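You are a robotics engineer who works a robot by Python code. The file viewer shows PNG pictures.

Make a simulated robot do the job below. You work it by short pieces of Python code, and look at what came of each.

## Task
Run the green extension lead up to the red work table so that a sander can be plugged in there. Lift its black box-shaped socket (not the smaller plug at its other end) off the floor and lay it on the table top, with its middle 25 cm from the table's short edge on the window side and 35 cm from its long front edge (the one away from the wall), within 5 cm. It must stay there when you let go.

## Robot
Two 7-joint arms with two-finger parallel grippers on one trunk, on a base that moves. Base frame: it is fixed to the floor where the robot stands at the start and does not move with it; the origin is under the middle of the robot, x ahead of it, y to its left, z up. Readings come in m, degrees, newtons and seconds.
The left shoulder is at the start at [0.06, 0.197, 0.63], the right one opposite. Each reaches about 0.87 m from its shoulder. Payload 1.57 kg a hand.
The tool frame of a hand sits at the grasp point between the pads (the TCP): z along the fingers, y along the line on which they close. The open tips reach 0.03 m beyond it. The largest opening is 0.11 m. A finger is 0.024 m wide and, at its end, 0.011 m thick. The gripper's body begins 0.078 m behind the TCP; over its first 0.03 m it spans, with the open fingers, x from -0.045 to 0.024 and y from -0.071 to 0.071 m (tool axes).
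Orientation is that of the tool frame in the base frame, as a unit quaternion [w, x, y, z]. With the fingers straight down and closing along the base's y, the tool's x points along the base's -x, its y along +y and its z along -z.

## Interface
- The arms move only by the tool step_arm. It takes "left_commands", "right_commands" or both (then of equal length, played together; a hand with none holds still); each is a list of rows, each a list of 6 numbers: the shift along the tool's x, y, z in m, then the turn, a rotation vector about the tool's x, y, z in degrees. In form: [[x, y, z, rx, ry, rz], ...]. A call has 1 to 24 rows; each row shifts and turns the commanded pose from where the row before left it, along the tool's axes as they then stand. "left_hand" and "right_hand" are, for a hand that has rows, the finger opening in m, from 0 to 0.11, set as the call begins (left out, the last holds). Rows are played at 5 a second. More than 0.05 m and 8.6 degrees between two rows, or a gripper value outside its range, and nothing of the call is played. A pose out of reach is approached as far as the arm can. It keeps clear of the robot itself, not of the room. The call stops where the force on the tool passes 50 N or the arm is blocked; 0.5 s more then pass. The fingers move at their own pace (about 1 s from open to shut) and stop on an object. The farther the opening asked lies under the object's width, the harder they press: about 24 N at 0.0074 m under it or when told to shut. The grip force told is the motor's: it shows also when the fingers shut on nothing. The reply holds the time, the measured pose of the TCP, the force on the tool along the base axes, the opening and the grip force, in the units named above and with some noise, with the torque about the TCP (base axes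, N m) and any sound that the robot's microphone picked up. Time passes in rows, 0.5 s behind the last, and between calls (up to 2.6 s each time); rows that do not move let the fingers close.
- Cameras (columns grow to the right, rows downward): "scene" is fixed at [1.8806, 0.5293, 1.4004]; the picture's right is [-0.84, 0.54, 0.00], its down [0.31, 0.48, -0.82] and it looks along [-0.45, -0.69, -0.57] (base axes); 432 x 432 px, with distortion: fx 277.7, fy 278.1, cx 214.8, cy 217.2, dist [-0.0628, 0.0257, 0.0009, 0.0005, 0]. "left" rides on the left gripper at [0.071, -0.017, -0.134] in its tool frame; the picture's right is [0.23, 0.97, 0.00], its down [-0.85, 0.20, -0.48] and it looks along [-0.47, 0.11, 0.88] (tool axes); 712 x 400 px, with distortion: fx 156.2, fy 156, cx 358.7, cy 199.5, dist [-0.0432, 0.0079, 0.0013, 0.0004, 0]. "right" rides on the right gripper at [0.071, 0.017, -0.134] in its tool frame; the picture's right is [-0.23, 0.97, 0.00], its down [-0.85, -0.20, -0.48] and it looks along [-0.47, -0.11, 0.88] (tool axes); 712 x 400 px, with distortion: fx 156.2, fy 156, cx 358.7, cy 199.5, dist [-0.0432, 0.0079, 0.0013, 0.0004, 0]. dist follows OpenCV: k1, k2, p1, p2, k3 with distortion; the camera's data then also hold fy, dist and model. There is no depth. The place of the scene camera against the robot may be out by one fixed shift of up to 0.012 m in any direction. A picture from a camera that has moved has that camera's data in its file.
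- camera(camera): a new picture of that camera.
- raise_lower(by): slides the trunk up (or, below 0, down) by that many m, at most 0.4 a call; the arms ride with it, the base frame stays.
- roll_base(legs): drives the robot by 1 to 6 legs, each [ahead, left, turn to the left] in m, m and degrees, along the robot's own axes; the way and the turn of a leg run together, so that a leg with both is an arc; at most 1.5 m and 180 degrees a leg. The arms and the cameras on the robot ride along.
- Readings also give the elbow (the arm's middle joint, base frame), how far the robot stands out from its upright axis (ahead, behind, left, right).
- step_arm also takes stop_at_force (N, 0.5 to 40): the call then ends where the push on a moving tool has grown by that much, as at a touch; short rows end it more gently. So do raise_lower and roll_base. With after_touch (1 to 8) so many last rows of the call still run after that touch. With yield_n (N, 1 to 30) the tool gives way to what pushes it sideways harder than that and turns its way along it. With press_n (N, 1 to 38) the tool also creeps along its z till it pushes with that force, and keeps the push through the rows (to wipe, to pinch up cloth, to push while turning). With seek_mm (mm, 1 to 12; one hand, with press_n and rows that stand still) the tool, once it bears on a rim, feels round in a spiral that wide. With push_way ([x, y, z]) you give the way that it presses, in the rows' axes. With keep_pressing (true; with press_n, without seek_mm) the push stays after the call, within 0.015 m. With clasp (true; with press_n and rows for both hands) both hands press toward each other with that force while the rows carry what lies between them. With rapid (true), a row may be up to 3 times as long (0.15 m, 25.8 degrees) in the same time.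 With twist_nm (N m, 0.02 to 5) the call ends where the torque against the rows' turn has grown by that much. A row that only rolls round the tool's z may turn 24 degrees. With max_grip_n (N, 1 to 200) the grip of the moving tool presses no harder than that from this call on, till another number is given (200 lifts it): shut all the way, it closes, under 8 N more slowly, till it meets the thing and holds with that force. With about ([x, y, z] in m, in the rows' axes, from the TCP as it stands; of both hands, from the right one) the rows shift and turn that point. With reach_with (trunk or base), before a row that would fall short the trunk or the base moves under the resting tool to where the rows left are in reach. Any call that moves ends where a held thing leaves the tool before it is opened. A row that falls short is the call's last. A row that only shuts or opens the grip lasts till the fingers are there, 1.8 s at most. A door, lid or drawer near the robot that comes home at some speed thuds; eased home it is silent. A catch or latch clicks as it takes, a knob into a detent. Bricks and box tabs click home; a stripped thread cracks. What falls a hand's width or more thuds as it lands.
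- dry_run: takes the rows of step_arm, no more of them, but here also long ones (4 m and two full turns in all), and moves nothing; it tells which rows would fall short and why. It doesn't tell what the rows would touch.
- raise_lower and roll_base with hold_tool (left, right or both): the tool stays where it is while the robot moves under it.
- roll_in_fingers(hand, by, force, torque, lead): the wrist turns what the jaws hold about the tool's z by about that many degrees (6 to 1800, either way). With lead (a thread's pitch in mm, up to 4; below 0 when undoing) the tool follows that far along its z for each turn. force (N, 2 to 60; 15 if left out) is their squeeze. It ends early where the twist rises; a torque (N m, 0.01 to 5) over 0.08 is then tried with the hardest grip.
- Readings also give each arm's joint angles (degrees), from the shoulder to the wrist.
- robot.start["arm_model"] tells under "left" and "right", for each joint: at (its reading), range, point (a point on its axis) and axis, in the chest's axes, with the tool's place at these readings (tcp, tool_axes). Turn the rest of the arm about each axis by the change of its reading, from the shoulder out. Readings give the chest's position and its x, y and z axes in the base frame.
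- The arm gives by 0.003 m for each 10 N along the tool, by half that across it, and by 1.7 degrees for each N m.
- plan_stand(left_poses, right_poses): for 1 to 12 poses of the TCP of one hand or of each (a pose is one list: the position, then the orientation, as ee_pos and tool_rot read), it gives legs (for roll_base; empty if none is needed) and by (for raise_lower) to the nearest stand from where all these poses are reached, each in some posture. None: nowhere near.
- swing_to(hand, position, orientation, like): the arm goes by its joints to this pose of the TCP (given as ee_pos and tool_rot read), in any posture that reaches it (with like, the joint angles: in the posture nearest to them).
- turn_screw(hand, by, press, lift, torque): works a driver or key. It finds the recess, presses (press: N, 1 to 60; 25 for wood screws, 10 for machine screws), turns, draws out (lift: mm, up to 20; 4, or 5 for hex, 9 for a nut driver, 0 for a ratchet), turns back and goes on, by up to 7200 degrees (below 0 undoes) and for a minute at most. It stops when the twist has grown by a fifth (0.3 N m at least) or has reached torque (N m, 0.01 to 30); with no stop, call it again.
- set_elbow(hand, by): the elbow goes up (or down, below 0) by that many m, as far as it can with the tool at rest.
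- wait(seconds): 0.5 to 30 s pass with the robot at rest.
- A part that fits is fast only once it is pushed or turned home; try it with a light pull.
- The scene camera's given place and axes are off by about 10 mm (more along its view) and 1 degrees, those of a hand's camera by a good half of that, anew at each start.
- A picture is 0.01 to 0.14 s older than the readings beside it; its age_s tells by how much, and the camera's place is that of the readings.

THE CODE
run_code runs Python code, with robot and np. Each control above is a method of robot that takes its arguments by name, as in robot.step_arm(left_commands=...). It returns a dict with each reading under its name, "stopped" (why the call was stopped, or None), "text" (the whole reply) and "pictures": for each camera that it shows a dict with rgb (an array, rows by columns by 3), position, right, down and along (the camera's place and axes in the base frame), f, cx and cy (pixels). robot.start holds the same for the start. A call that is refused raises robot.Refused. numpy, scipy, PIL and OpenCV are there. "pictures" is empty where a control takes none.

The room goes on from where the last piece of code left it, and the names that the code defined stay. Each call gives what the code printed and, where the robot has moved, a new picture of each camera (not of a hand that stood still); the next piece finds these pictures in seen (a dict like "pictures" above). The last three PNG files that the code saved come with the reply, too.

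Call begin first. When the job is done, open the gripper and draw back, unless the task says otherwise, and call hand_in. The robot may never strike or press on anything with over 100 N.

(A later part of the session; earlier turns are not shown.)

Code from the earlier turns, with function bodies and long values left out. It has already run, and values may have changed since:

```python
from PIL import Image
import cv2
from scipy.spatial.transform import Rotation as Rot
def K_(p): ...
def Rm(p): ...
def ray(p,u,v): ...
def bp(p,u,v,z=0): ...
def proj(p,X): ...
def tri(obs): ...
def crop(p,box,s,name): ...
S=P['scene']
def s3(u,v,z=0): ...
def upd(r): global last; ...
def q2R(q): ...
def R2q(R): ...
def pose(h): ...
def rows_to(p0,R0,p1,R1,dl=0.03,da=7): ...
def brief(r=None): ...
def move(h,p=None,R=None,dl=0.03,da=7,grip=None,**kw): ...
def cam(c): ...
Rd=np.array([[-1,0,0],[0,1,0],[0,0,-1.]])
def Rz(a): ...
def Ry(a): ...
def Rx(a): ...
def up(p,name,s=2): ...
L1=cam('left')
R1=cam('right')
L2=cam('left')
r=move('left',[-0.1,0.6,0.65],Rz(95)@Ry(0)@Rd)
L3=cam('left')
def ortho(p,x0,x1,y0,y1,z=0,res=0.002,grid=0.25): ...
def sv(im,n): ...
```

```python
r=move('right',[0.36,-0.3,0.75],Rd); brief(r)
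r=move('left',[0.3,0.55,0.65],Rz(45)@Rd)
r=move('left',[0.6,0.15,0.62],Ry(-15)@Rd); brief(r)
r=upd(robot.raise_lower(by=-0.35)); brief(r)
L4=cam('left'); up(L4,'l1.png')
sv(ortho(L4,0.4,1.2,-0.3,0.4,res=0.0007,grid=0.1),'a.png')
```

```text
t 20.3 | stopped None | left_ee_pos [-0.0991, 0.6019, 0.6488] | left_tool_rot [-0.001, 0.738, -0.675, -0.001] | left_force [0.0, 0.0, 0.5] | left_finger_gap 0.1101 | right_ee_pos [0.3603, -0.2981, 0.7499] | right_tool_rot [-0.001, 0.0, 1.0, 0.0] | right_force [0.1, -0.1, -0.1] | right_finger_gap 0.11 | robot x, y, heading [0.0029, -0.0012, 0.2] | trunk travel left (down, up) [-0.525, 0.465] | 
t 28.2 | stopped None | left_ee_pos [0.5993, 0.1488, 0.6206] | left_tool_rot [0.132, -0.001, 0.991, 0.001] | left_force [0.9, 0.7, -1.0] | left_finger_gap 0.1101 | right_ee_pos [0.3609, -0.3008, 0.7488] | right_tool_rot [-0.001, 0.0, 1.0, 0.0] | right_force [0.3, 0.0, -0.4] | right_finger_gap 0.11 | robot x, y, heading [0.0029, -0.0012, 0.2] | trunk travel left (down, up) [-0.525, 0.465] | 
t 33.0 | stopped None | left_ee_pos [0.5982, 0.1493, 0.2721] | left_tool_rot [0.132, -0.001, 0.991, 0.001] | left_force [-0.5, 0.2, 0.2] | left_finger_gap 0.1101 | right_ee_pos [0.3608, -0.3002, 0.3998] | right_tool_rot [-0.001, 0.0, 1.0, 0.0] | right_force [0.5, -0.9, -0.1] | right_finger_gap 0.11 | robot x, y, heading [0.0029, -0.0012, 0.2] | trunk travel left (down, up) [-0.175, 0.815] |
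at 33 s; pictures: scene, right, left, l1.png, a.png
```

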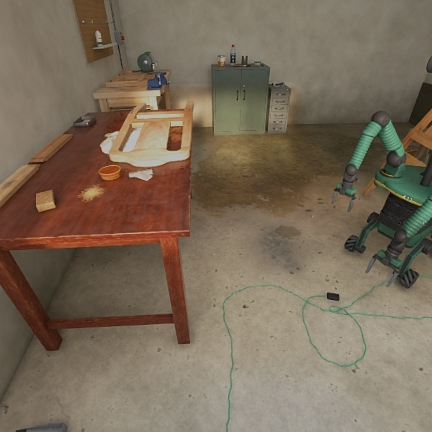

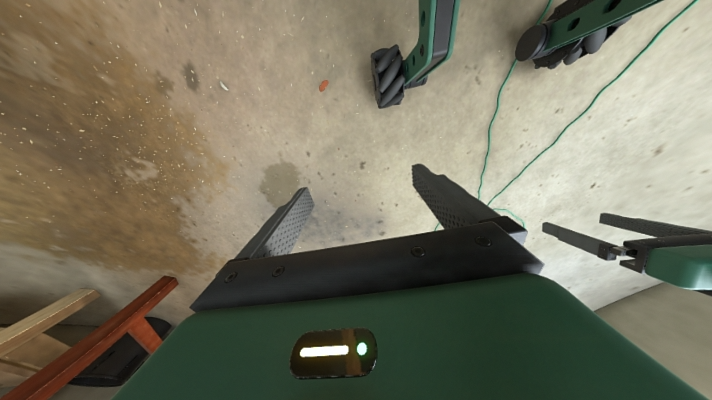

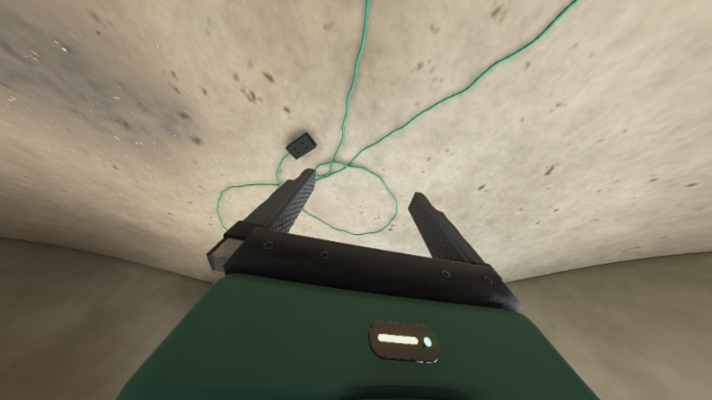

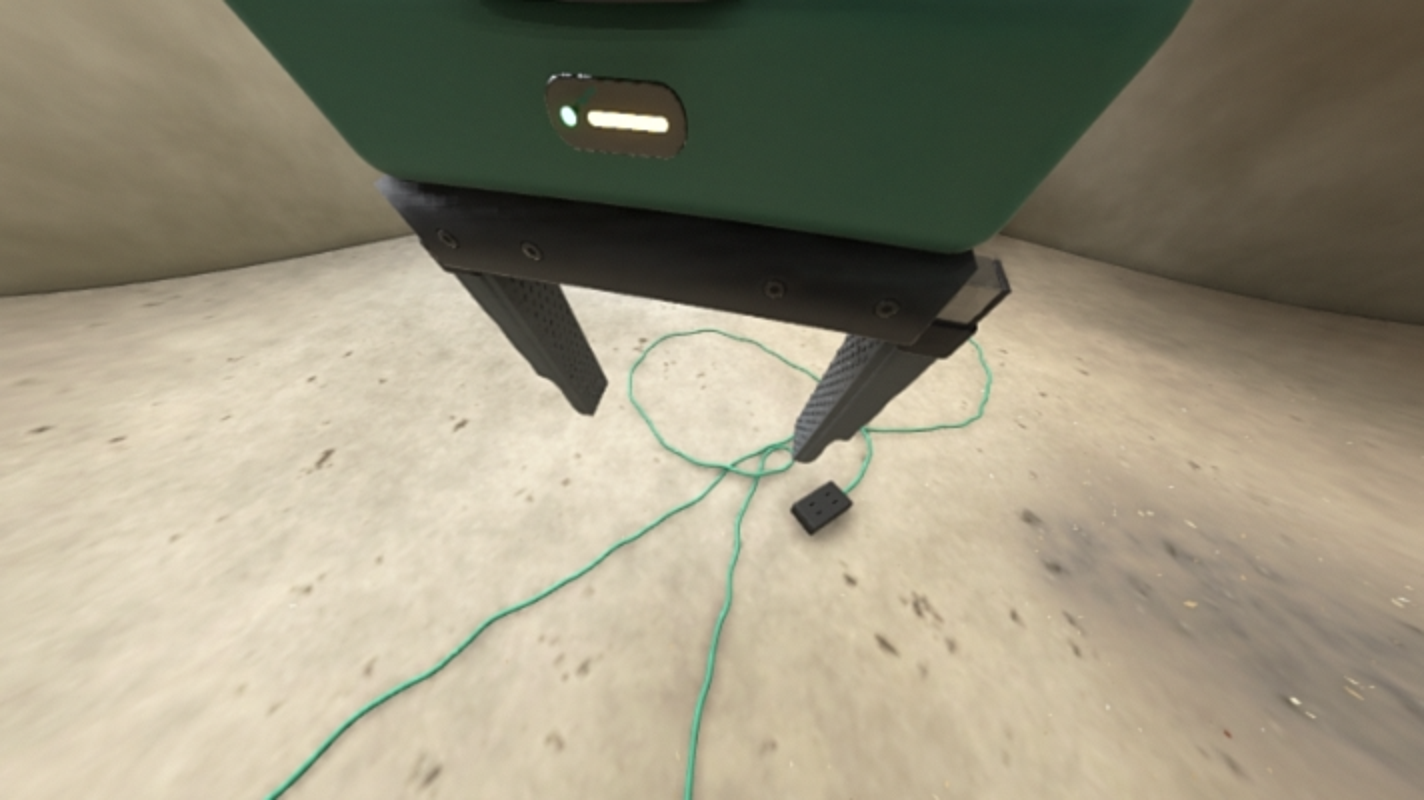

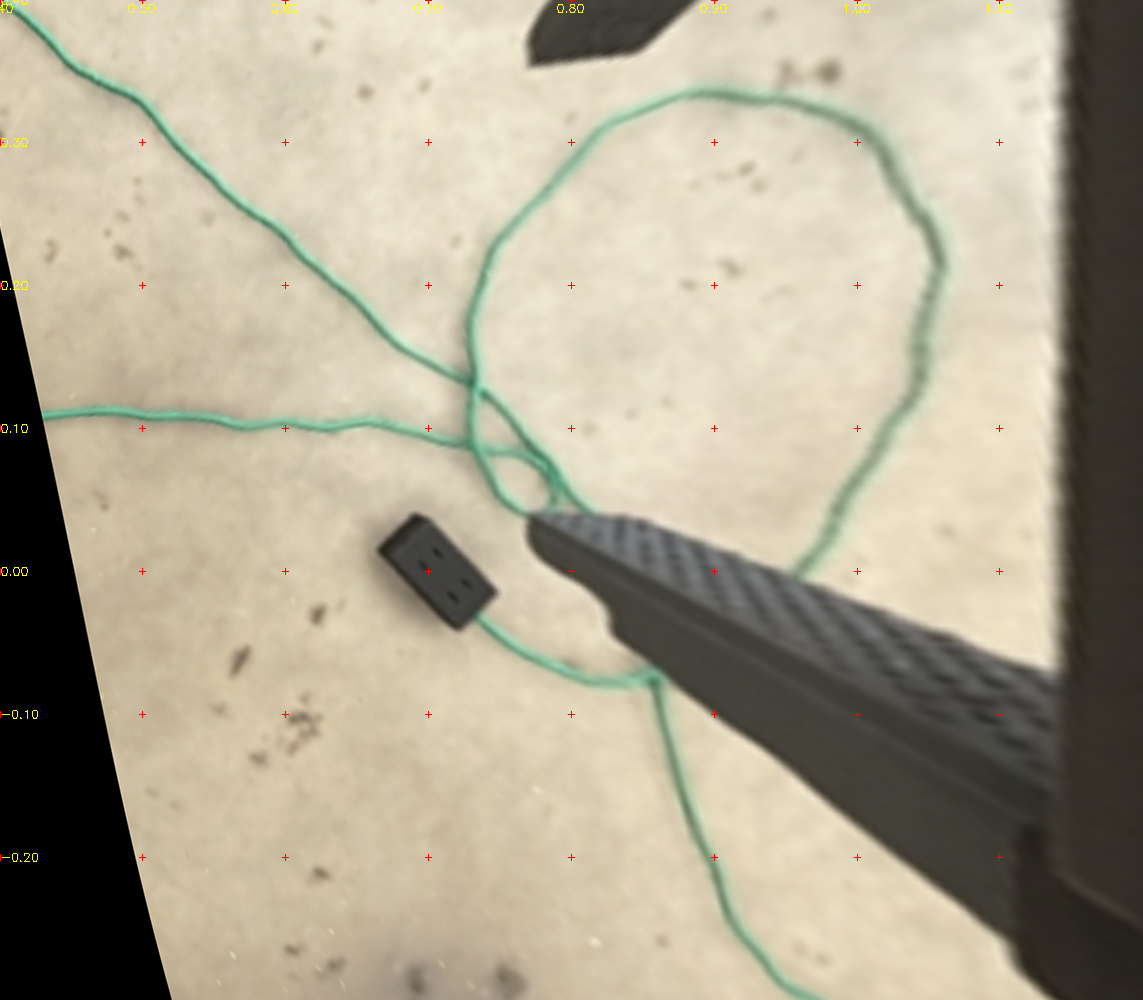

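```python
r=upd(robot.raise_lower(by=-0.15))
r=move('left',[0.72,0.0,0.11],Ry(-15)@Rd); brief(r)
L5=cam('left'); up(L5,'l1.png')
r=move('left',[0.78,-0.02,0.11],Rz(-25)@Ry(-22)@Rd); brief(r)
L6=cam('left'); up(L6,'l2.png')
sv(ortho(L5,0.6,1.0,-0.15,0.2,res=0.0004,grid=0.05),'a.png')
```

```text
t 37.2 | stopped None | left_ee_pos [0.6961, 0.0296, 0.1132] | left_tool_rot [0.128, 0.004, 0.992, 0.002] | left_force [-0.3, 0.5, -0.4] | left_finger_gap 0.1101 | right_ee_pos [0.3594, -0.2997, 0.2515] | right_tool_rot [0.0, 0.0, 1.0, 0.001] | right_force [0.7, -0.5, -1.0] | right_finger_gap 0.11 | robot x, y, heading [0.003, -0.0012, 0.2] | trunk travel left (down, up) [-0.025, 0.965] | 
t 37.8 | stopped None | left_ee_pos [0.6977, 0.0284, 0.112] | left_tool_rot [0.131, 0.004, 0.991, 0.0] | left_force [0.2, -0.2, 0.7] | left_finger_gap 0.1101 | right_ee_pos [0.361, -0.298, 0.2496] | right_tool_rot [-0.001, 0.0, 1.0, 0.001] | right_force [0.2, 0.5, -0.3] | right_finger_gap 0.11 | robot x, y, heading [0.0029, -0.0012, 0.2] | trunk travel left (down, up) [-0.025, 0.965] |
at 38 s; pictures: scene, right, left, l1.png, l2.png, a.png
```

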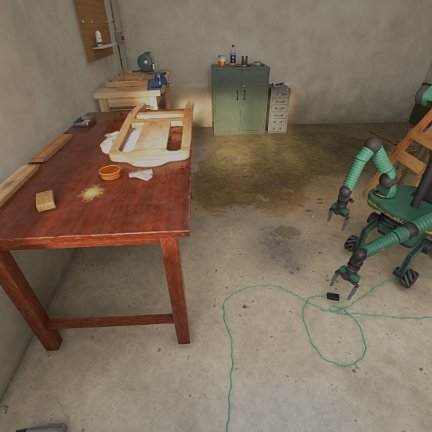

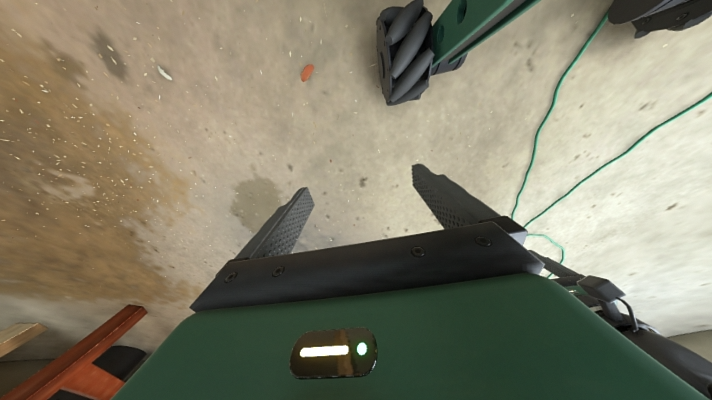

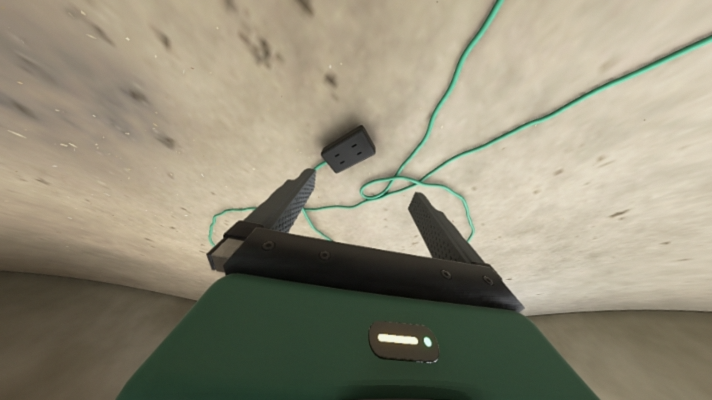

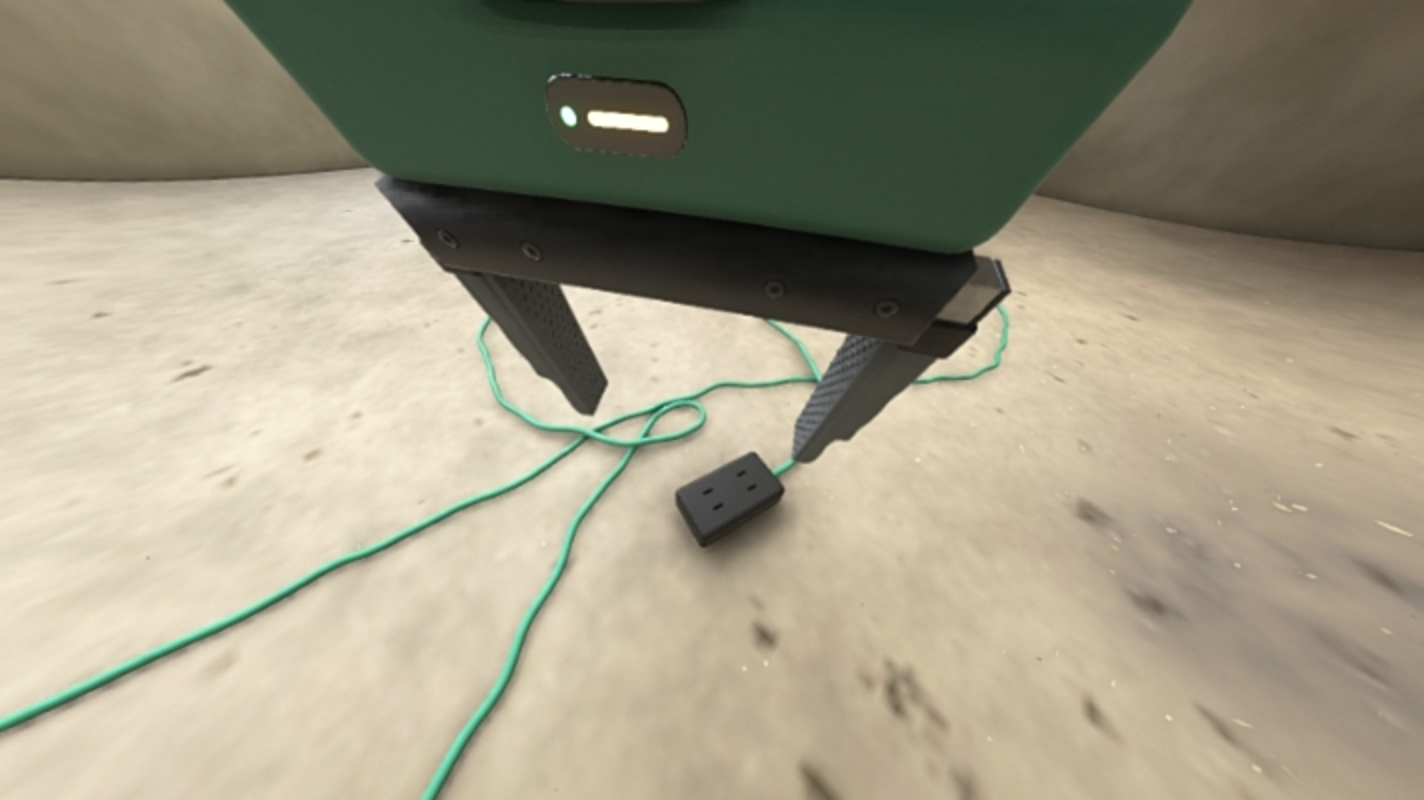

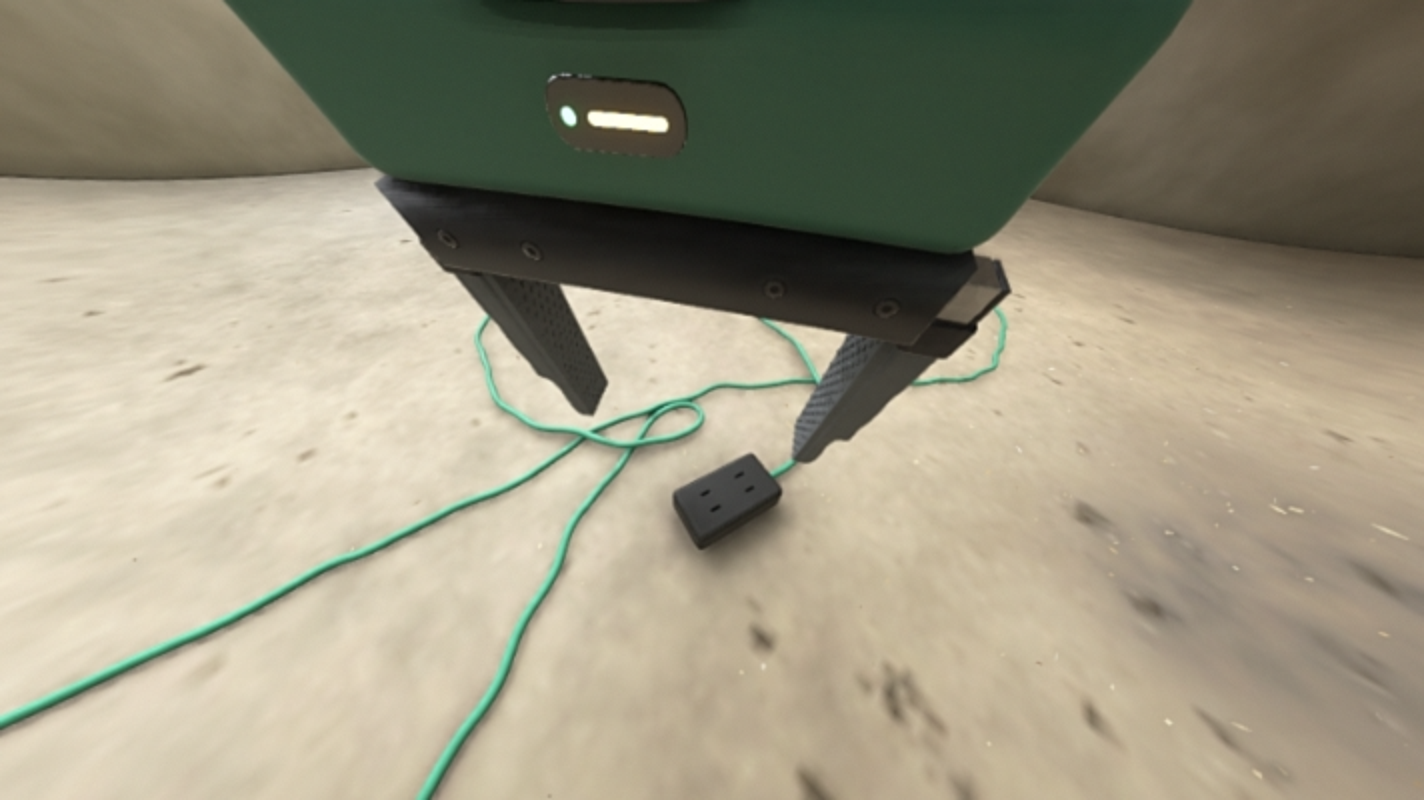

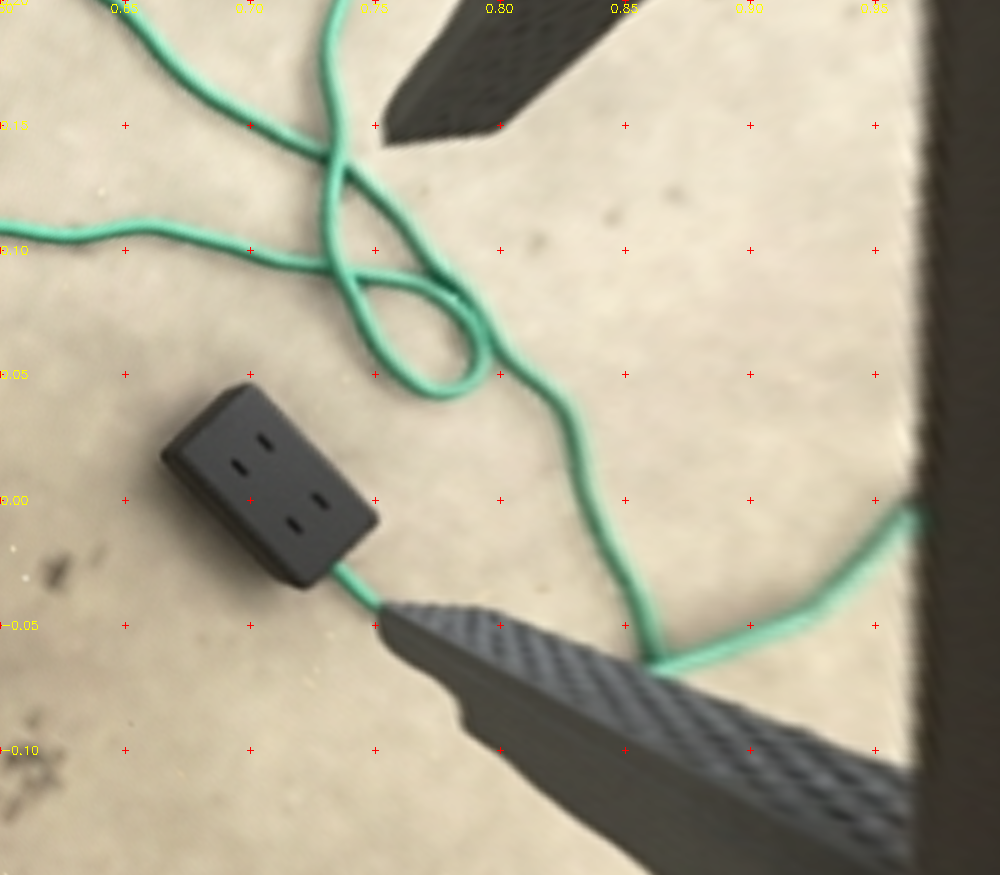

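```python
def u2(u,v): return (711-((u+.5)/2-.5),399-((v+.5)/2-.5))
def holes(p,guess):
    g=cv2.cvtColor(p['rgb'],cv2.COLOR_RGB2GRAY).astype(float); out=[]
    for u,v in guess:
        u,v=u2(u,v); out.append((u,v))
    return out
h5=holes(L5,[(707.5,491),(718,507),(741,473),(751.5,487)]); h4=holes(L4,[(811,504),(818.5,513),(828.5,493),(835,502)])
H=np.array([tri([(L5,*a),(L4,*b)]) for a,b in zip(h5,h4)]); print(H,H.mean(0))
for z in (0.025,0.03,0.035):
    C=np.array([bp(L5,*u2(*c),z) for c in [(675,494),(752,451),(784,488),(700,540)]]); print(z,C.mean(0),np.linalg.norm(C-np.roll(C,1,0),axis=1),np.degrees(np.arctan2(*(C[1]+C[2]-C[0]-C[3])[1::-1])))
r=move('left',[0.5,0.2,0.3],Rd)
r=upd(robot.raise_lower(by=0.15))
L7=cam('left')
r=upd(robot.roll_base(legs=[[0.03,-0.12,0]])); print(r['text'])
```

```text
[[ 0.6921  0.0218  0.0258]
 [ 0.6829  0.0125  0.0249]
 [ 0.7087  0.0016  0.0315]
 [ 0.7009 -0.0073  0.0281]] [0.6962 0.0071 0.0276]
0.025 [0.6971 0.007  0.025 ] [0.0349 0.0676 0.0364 0.0695] -45.237025949021586
0.03 [0.6945 0.0071 0.03  ] [0.0341 0.0659 0.0355 0.0678] -45.23702594902162
0.035 [0.6919 0.0073 0.035 ] [0.0332 0.0642 0.0346 0.0661] -45.23702594902161
t: 45.3
left_ee_pos: [0.5278, 0.0784, 0.4475]
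left_tool_rot: [0.001, 0.001, 1.0, 0.001]
left_force: [-0.3, -0.3, 0.4]
left_moment: [0.03, 0.0, -0.03]
left_finger_gap: 0.1101
left_grip_force: 0.1
left_joint angles: [22.7, 39.6, 28.7, 104.5, -26.8, 42.6, 20.3]
left_elbow: [0.3015, 0.1471, 0.8989]
right_ee_pos: [0.3912, -0.4217, 0.3982]
right_tool_rot: [-0.002, 0.0, 1.0, 0.002]
right_force: [0.6, -0.3, -0.2]
right_moment: [0.0, 0.0, 0.01]
right_finger_gap: 0.11
right_grip_force: 0.2
right_joint angles: [29.6, 30.9, 11.6, 131.7, -18.7, 18.7, -1.7]
right_elbow: [0.2612, -0.4067, 0.923]
trunk travel left (down, up): [-0.173, 0.817]
robot x, y, heading: [0.0294, -0.1214, 0.3]
stands out: [0.55, 0.328, 0.327, 0.372]
chest position: [0.0322, -0.1228, 0.6774]
chest axes: [[1.0, 0.0015, -0.0022], [-0.0015, 1.0, 0.0029], [0.0022, -0.0029, 1.0]]
at 45 s; pictures: scene, right, left
```

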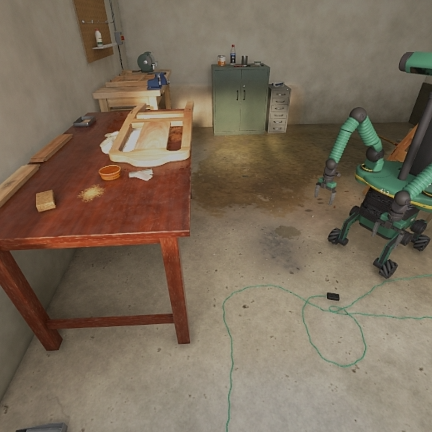

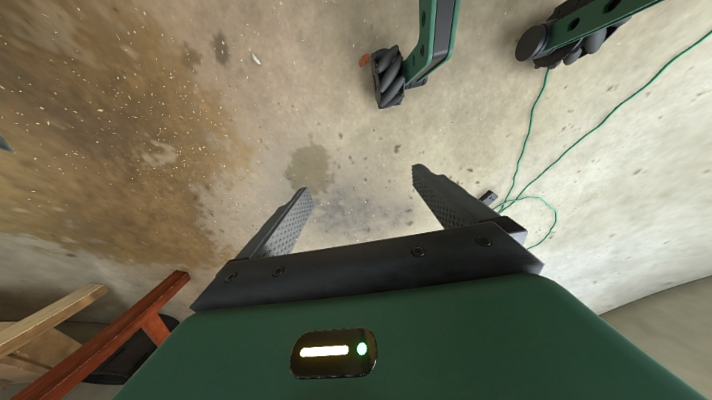

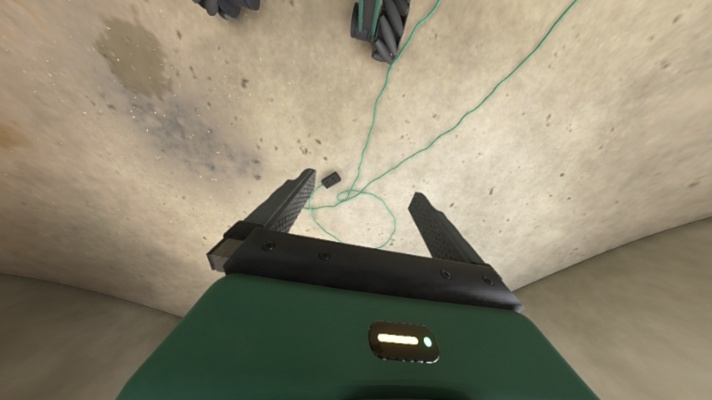

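```python
La=seen['left']
r=upd(robot.roll_base(legs=[[0.0,-0.12,0],[0.17,0,0]])); print(r['text'])
Lb=cam('left')
sv(np.vstack([ortho(x,0.1,1.1,-0.15,0.45,res=0.0015,grid=0.1) for x in (L7,La,Lb)]),'a.png')
```

```text
t: 47.8
left_ee_pos: [0.6967, -0.0387, 0.445]
left_tool_rot: [0.0, 0.001, 1.0, -0.001]
left_force: [0.8, 0.6, -0.5]
left_moment: [0.01, 0.01, -0.02]
left_finger_gap: 0.1101
left_grip_force: 0.1
left_joint angles: [22.7, 39.6, 28.7, 104.4, -26.8, 42.6, 20.2]
left_elbow: [0.4677, 0.0271, 0.8983]
right_ee_pos: [0.5612, -0.5398, 0.3988]
right_tool_rot: [-0.001, -0.001, 1.0, 0.0]
right_force: [0.7, 0.5, -0.2]
right_moment: [-0.03, 0.04, -0.01]
right_finger_gap: 0.11
right_grip_force: 0.0
right_joint angles: [29.6, 30.9, 11.6, 131.8, -18.7, 18.7, -1.6]
right_elbow: [0.4306, -0.5247, 0.9272]
trunk travel left (down, up): [-0.173, 0.817]
robot x, y, heading: [0.1989, -0.2439, 0.3]
stands out: [0.551, 0.32, 0.33, 0.371]
chest position: [0.202, -0.2427, 0.6769]
chest axes: [[1.0, 0.0032, -0.0028], [-0.0032, 1.0, 0.0], [0.0028, 0.0, 1.0]]
at 48 s; pictures: scene, right, left, a.png
```

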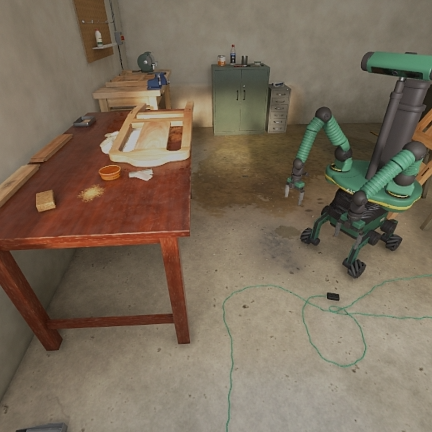

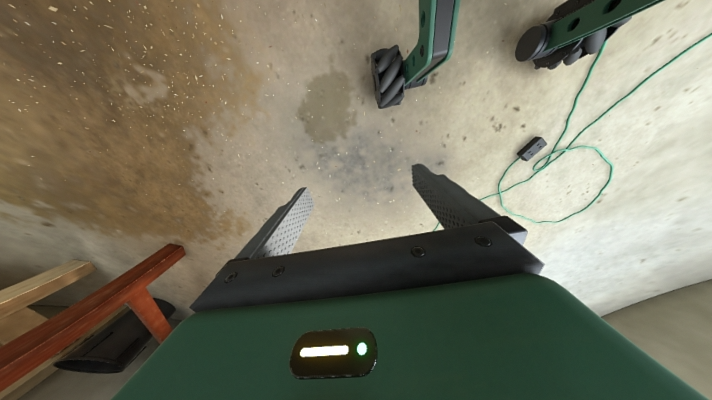

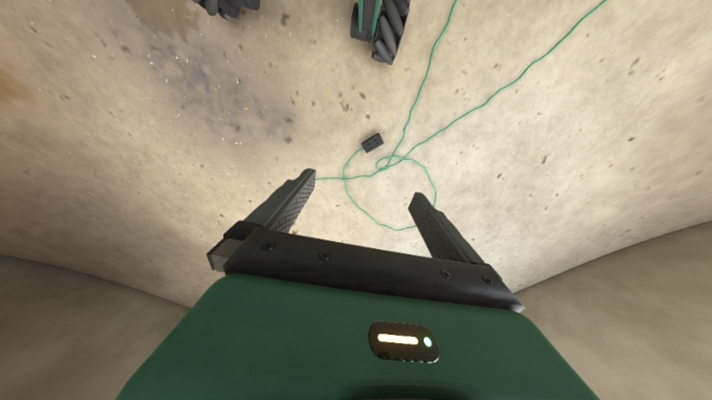

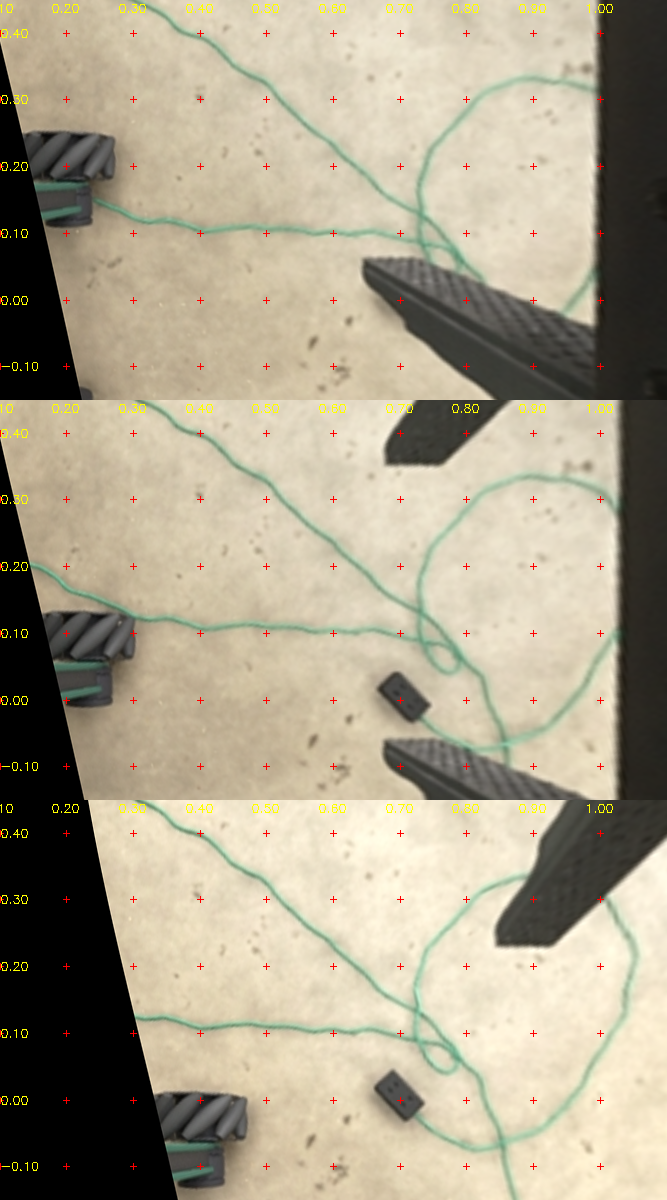

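```python
r=upd(robot.raise_lower(by=0.4))
r=upd(robot.raise_lower(by=0.25)); brief(r)
r=move('right',[0.85,-0.5,1.15],Rz(-5)@Ry(-35)@Rd); brief(r)
R2=cam('right'); up(R2,'r1.png')
r=move('left',[0.9,0.0,1.15],Rz(-30)@Ry(-35)@Rd); brief(r)
L8=cam('left'); up(L8,'l1.png')
```

```text
t 56.8 | stopped None | left_ee_pos [0.6974, -0.0411, 1.0959] | left_tool_rot [0.0, 0.001, 1.0, -0.001] | left_force [-0.2, 1.1, 0.7] | left_finger_gap 0.1101 | right_ee_pos [0.5604, -0.5409, 1.0493] | right_tool_rot [0.0, -0.001, 1.0, 0.0] | right_force [-0.2, 0.2, -1.5] | right_finger_gap 0.11 | robot x, y, heading [0.1986, -0.244, 0.3] | trunk travel left (down, up) [-0.823, 0.167] | 
t 59.5 | stopped None | left_ee_pos [0.6978, -0.041, 1.0963] | left_tool_rot [0.0, 0.001, 1.0, -0.001] | left_force [0.6, 0.4, -1.2] | left_finger_gap 0.1101 | right_ee_pos [0.853, -0.4977, 1.15] | right_tool_rot [0.299, 0.043, 0.953, -0.013] | right_force [0.9, 0.3, 0.0] | right_finger_gap 0.11 | robot x, y, heading [0.1986, -0.244, 0.3] | trunk travel left (down, up) [-0.823, 0.167] | 
t 62.3 | stopped None | left_ee_pos [0.899, 0.0013, 1.1513] | left_tool_rot [0.292, 0.247, 0.921, -0.076] | left_force [-0.6, 0.2, 0.4] | left_finger_gap 0.1101 | right_ee_pos [0.8516, -0.4974, 1.15] | right_tool_rot [0.3, 0.042, 0.953, -0.014] | right_force [0.6, -0.1, -0.3] | right_finger_gap 0.11 | robot x, y, heading [0.1986, -0.244, 0.3] | trunk travel left (down, up) [-0.823, 0.167] |
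at 62 s; pictures: scene, right, left, r1.png, l1.png
```

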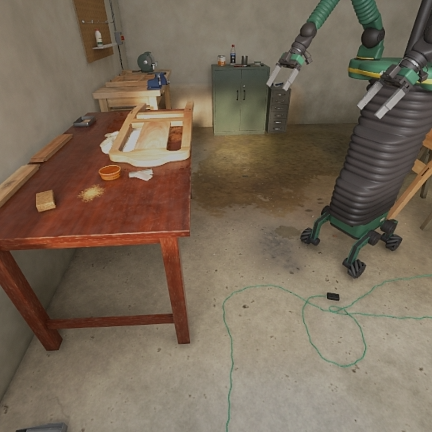

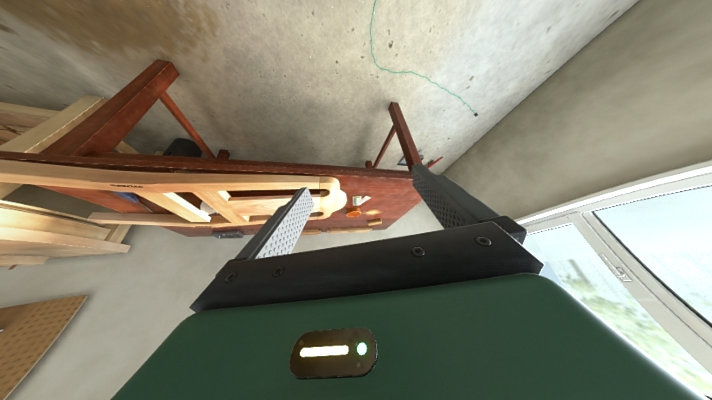

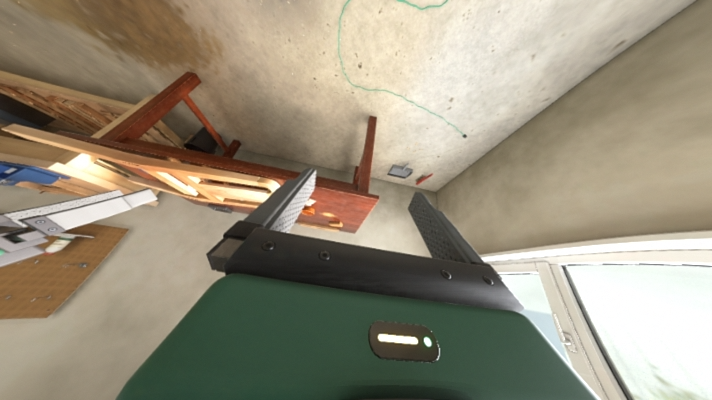

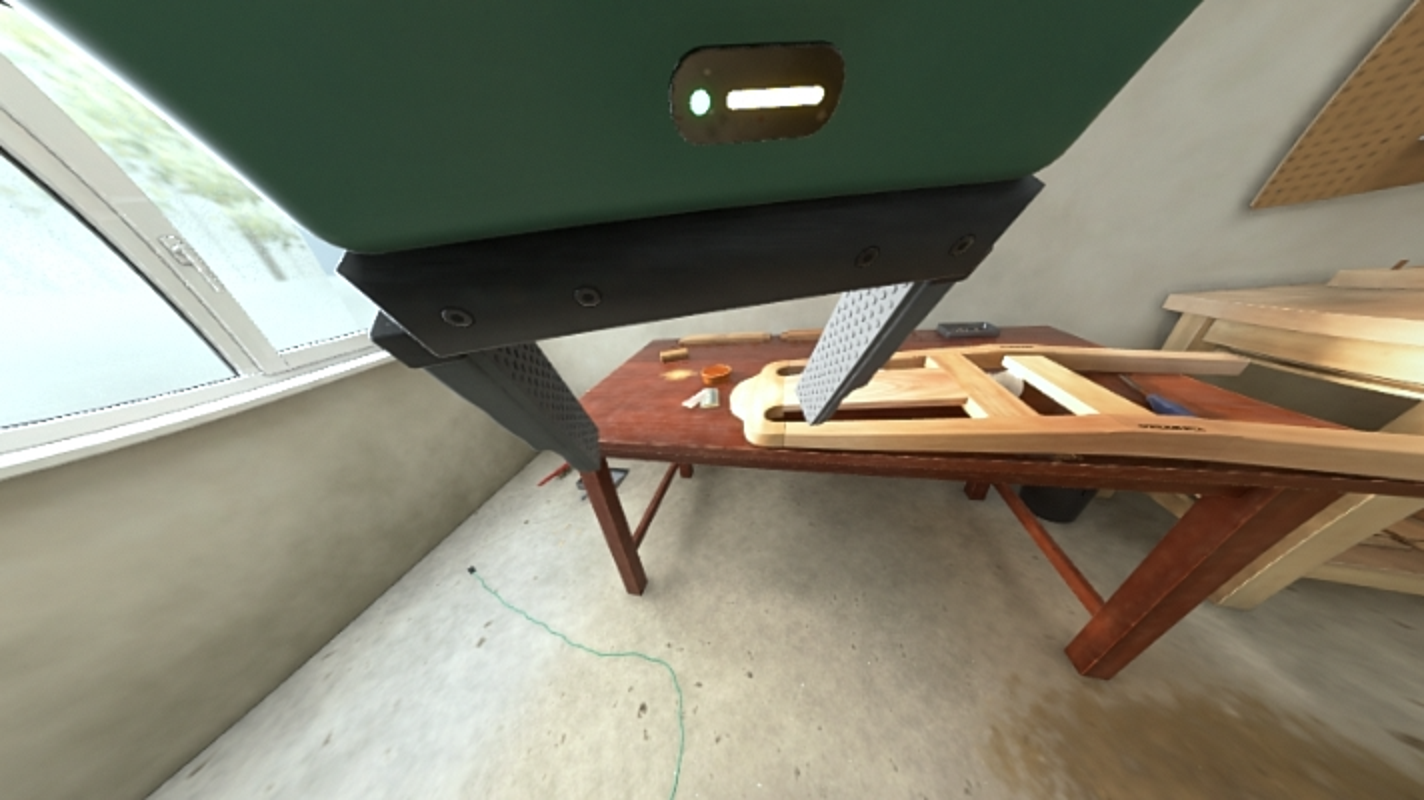

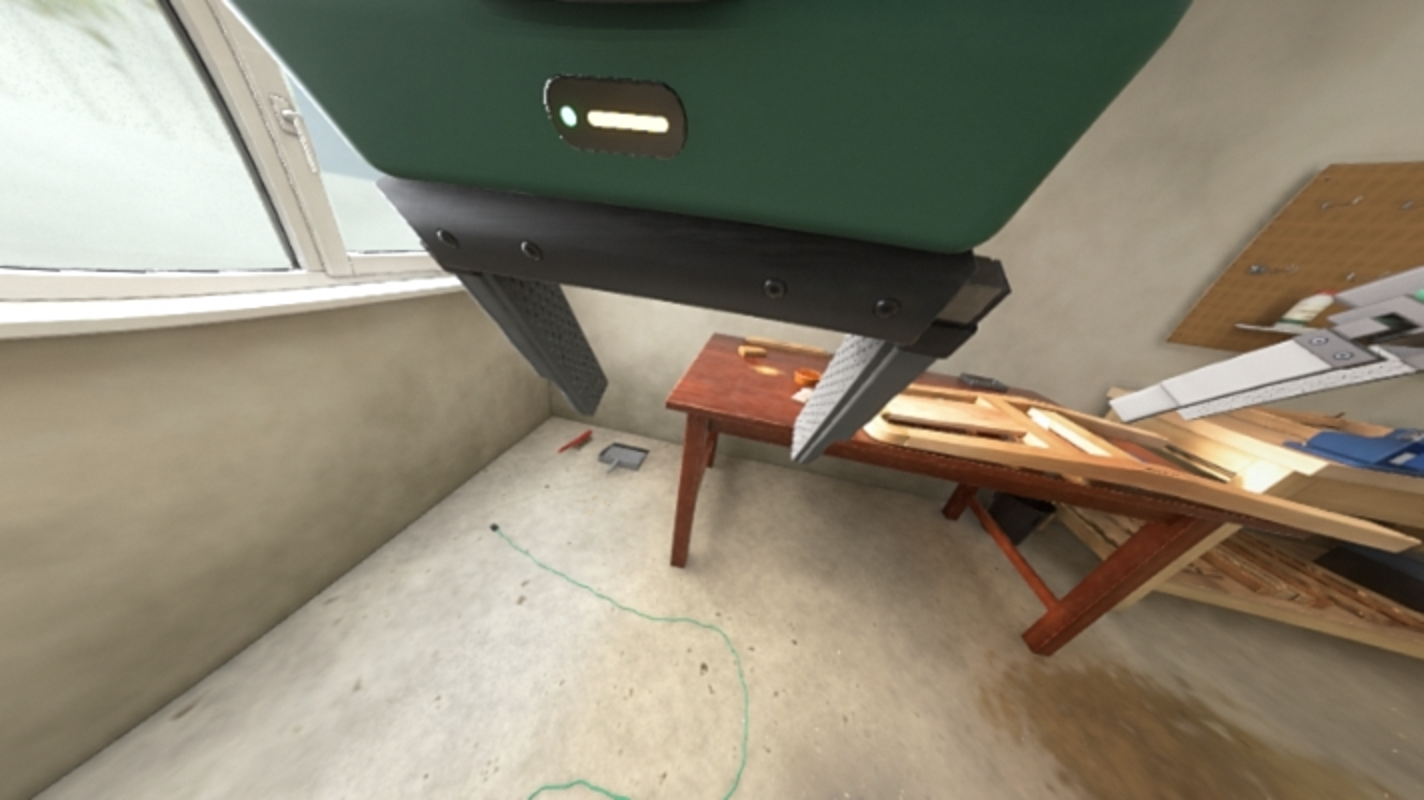

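```python
def f3(u,v): return ((u+.5)/3-.5,(v+.5)/3-.5)
print('corner',tri([(L8,*u2(667,400)),(R1,*u2(607,380)),(S,*f3(569,692)),(L1,*u2(1098,520))]))
print('corner hands',tri([(L8,*u2(667,400)),(R1,*u2(607,380)),(L1,*u2(1098,520))]))
print('back',tri([(L8,*u2(715,335)),(R2,*u2(653,340))]))
print('sawdust',tri([(L8,*u2(767,370)),(R2,*u2(679,375)),(S,*f3(275,578))]))
print('leg',bp(L8,*u2(672,566)),bp(L8,*u2(685,567)),bp(R2,*u2(641,595)), bp(R2,*u2(1108,679)),bp(R2,*u2(1082,675)))
Sx=seen['scene']
sv(np.hstack([ortho(x,0.9,2.4,-1.4,0.1,z=0.79,res=0.002,grid=0.25) for x in (Sx,L8)]),'a.png')
```

```text
corner [ 1.5399 -0.1567  0.8045]
corner hands [ 1.5525 -0.1565  0.7991]
back [ 2.2784 -0.5866  0.7937]
sawdust [ 1.7643 -0.6165  0.8042]
leg [ 1.5551 -0.2346  0.    ] [ 1.5373 -0.2865  0.    ] [ 1.5391 -0.27    0.    ] [ 0.8031 -1.5201  0.    ] [ 0.8299 -1.4691  0.    ]
at 62 s; pictures: a.png
```

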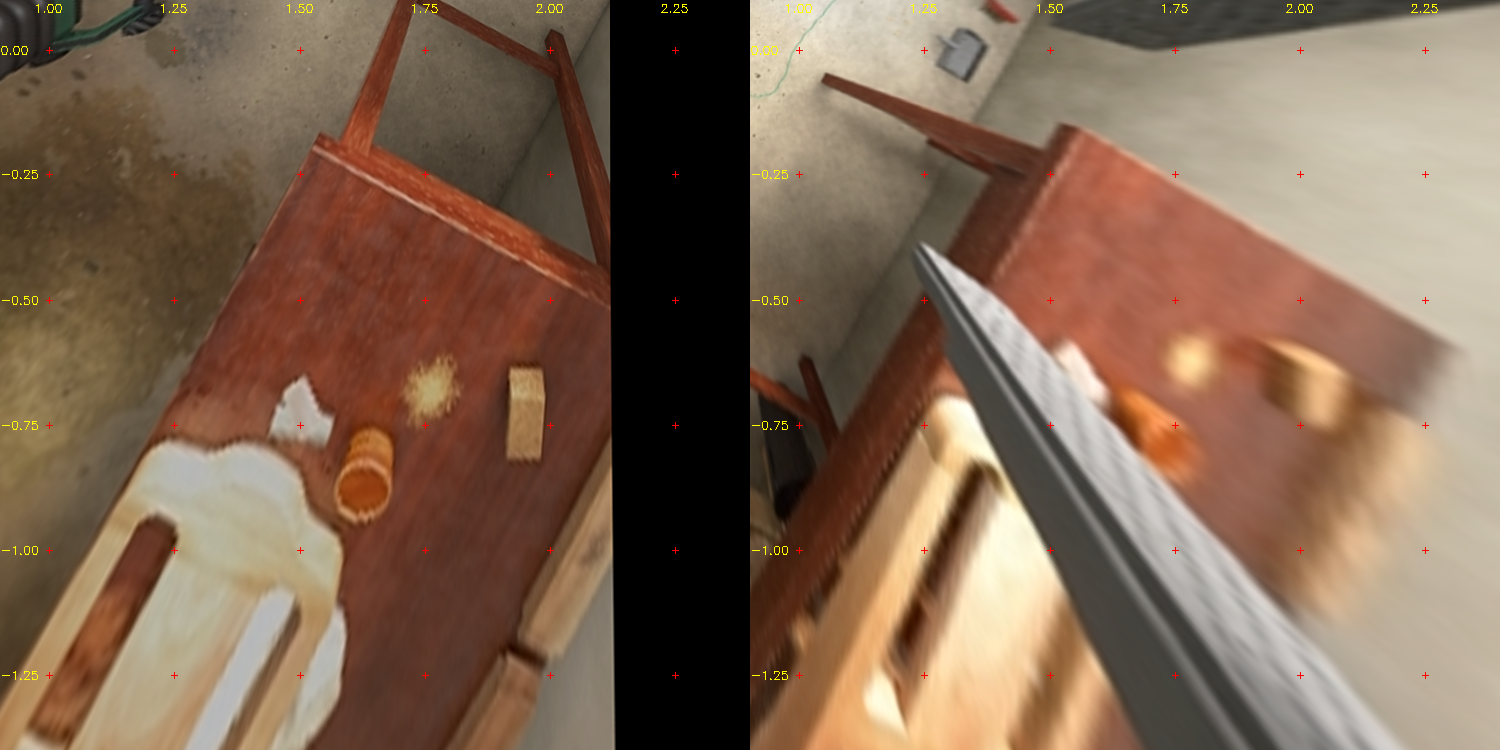

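```python
r=move('right',[0.52,-0.52,1.1],Rd)
r=move('left',[0.68,0.0,1.1],Rz(-45)@Rd); brief(r)
r=upd(robot.raise_lower(by=-0.4))
r=upd(robot.raise_lower(by=-0.39)); brief(r)
Rg=Rz(-45)@Ry(30)@Rd
cen=np.array([0.695,0.007,0.018])
pg=cen-0.021*Rg[:,2]; print(pg)
p0,R0=pose('left')
rows=rows_to(p0,R0,pg+[0,0,0.08],Rg)+rows_to(pg+[0,0,0.08],Rg,pg,Rg)
print(len(rows)); print(robot.dry_run(left_commands=rows)['text'])
```

```text
t 67.7 | stopped None | left_ee_pos [0.6832, -0.0037, 1.1028] | left_tool_rot [0.0, 0.382, 0.924, 0.0] | left_force [0.3, 0.1, -0.3] | left_finger_gap 0.1101 | right_ee_pos [0.521, -0.5227, 1.1006] | right_tool_rot [-0.002, 0.001, 1.0, 0.001] | right_force [-0.6, -0.1, -0.4] | right_finger_gap 0.11 | robot x, y, heading [0.1986, -0.244, 0.3] | trunk travel left (down, up) [-0.823, 0.167] | 
t 78.4 | stopped None | left_ee_pos [0.6819, -0.0027, 0.3142] | left_tool_rot [0.0, 0.382, 0.924, 0.0] | left_force [-0.9, 0.1, -0.4] | left_finger_gap 0.1101 | right_ee_pos [0.5197, -0.5224, 0.3107] | right_tool_rot [-0.001, 0.001, 1.0, 0.001] | right_force [0.0, -0.6, 0.5] | right_finger_gap 0.11 | robot x, y, heading [0.1986, -0.244, 0.3] | trunk travel left (down, up) [-0.033, 0.957] | 
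[ 0.7024 -0.0004  0.0362]
10
every row is in reach
at 78 s; pictures: scene, right, left
```

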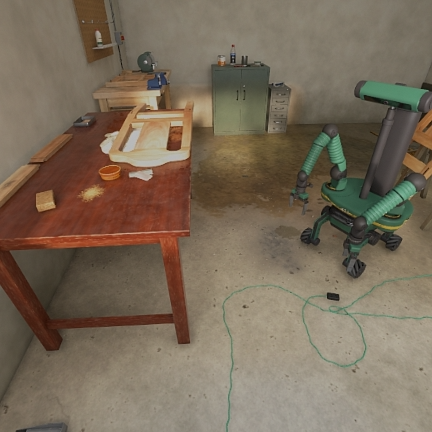

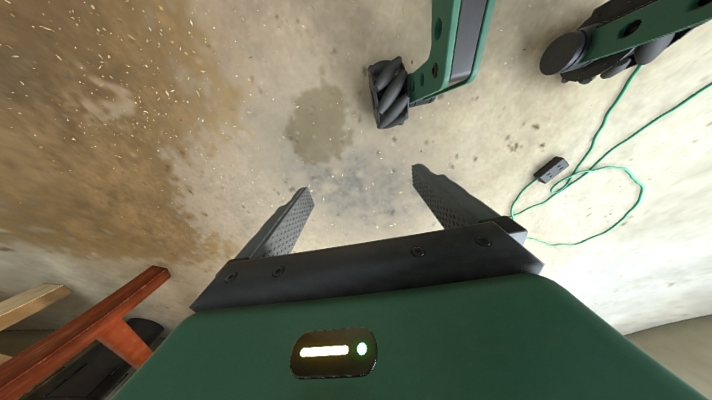

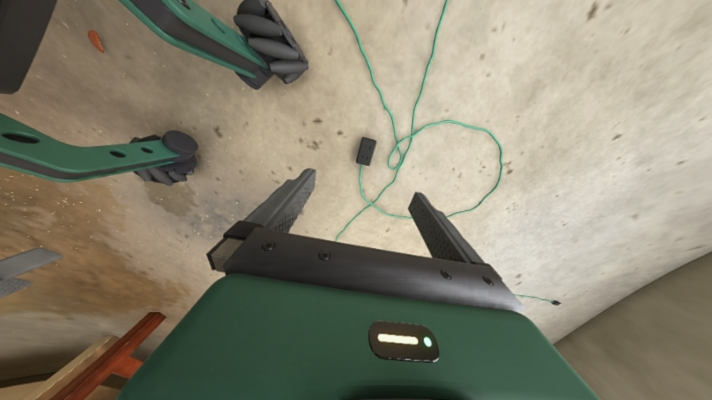

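```python
r=move('left',pg+[0,0,0.06],Rg,grip=0.08); r=upd(robot.wait(seconds=0.5)); print(r['text'])
L9=cam('left')
sv(ortho(L9,0.6,0.8,-0.1,0.1,z=0.028,res=0.00025,grid=0.02),'a.png')
```

```text
t: 81.8
left_ee_pos: [0.7021, -0.0023, 0.0895]
left_tool_rot: [-0.242, 0.37, 0.892, 0.098]
left_force: [0.7, -0.4, -0.4]
left_mean force: [0.26, 0.31, 0.22]
left_moment: [0.01, 0.0, -0.04]
left_finger_gap: 0.08
left_grip_force: 0.0
left_joint angles: [6.2, 87.8, 22.0, 56.4, -46.6, 69.8, -16.2]
left_elbow: [0.5707, -0.0232, 0.516]
right_ee_pos: [0.5199, -0.5229, 0.309]
right_tool_rot: [-0.002, 0.001, 1.0, 0.001]
right_force: [-0.6, 0.0, 0.0]
right_mean force: [0.35, 0.04, -0.13]
right_moment: [-0.02, 0.01, -0.02]
right_finger_gap: 0.11
right_grip_force: 0.1
right_joint angles: [35.3, 16.8, 18.2, 141.2, -12.9, 23.4, -5.8]
right_elbow: [0.3661, -0.5, 0.8253]
trunk travel left (down, up): [-0.033, 0.957]
robot x, y, heading: [0.1986, -0.244, 0.3]
stands out: [0.649, 0.32, 0.291, 0.353]
chest position: [0.2001, -0.2423, 0.5363]
chest axes: [[1.0, 0.0032, -0.0024], [-0.0032, 1.0, 0.0004], [0.0024, -0.0004, 1.0]]
at 82 s; pictures: scene, left, a.png
```

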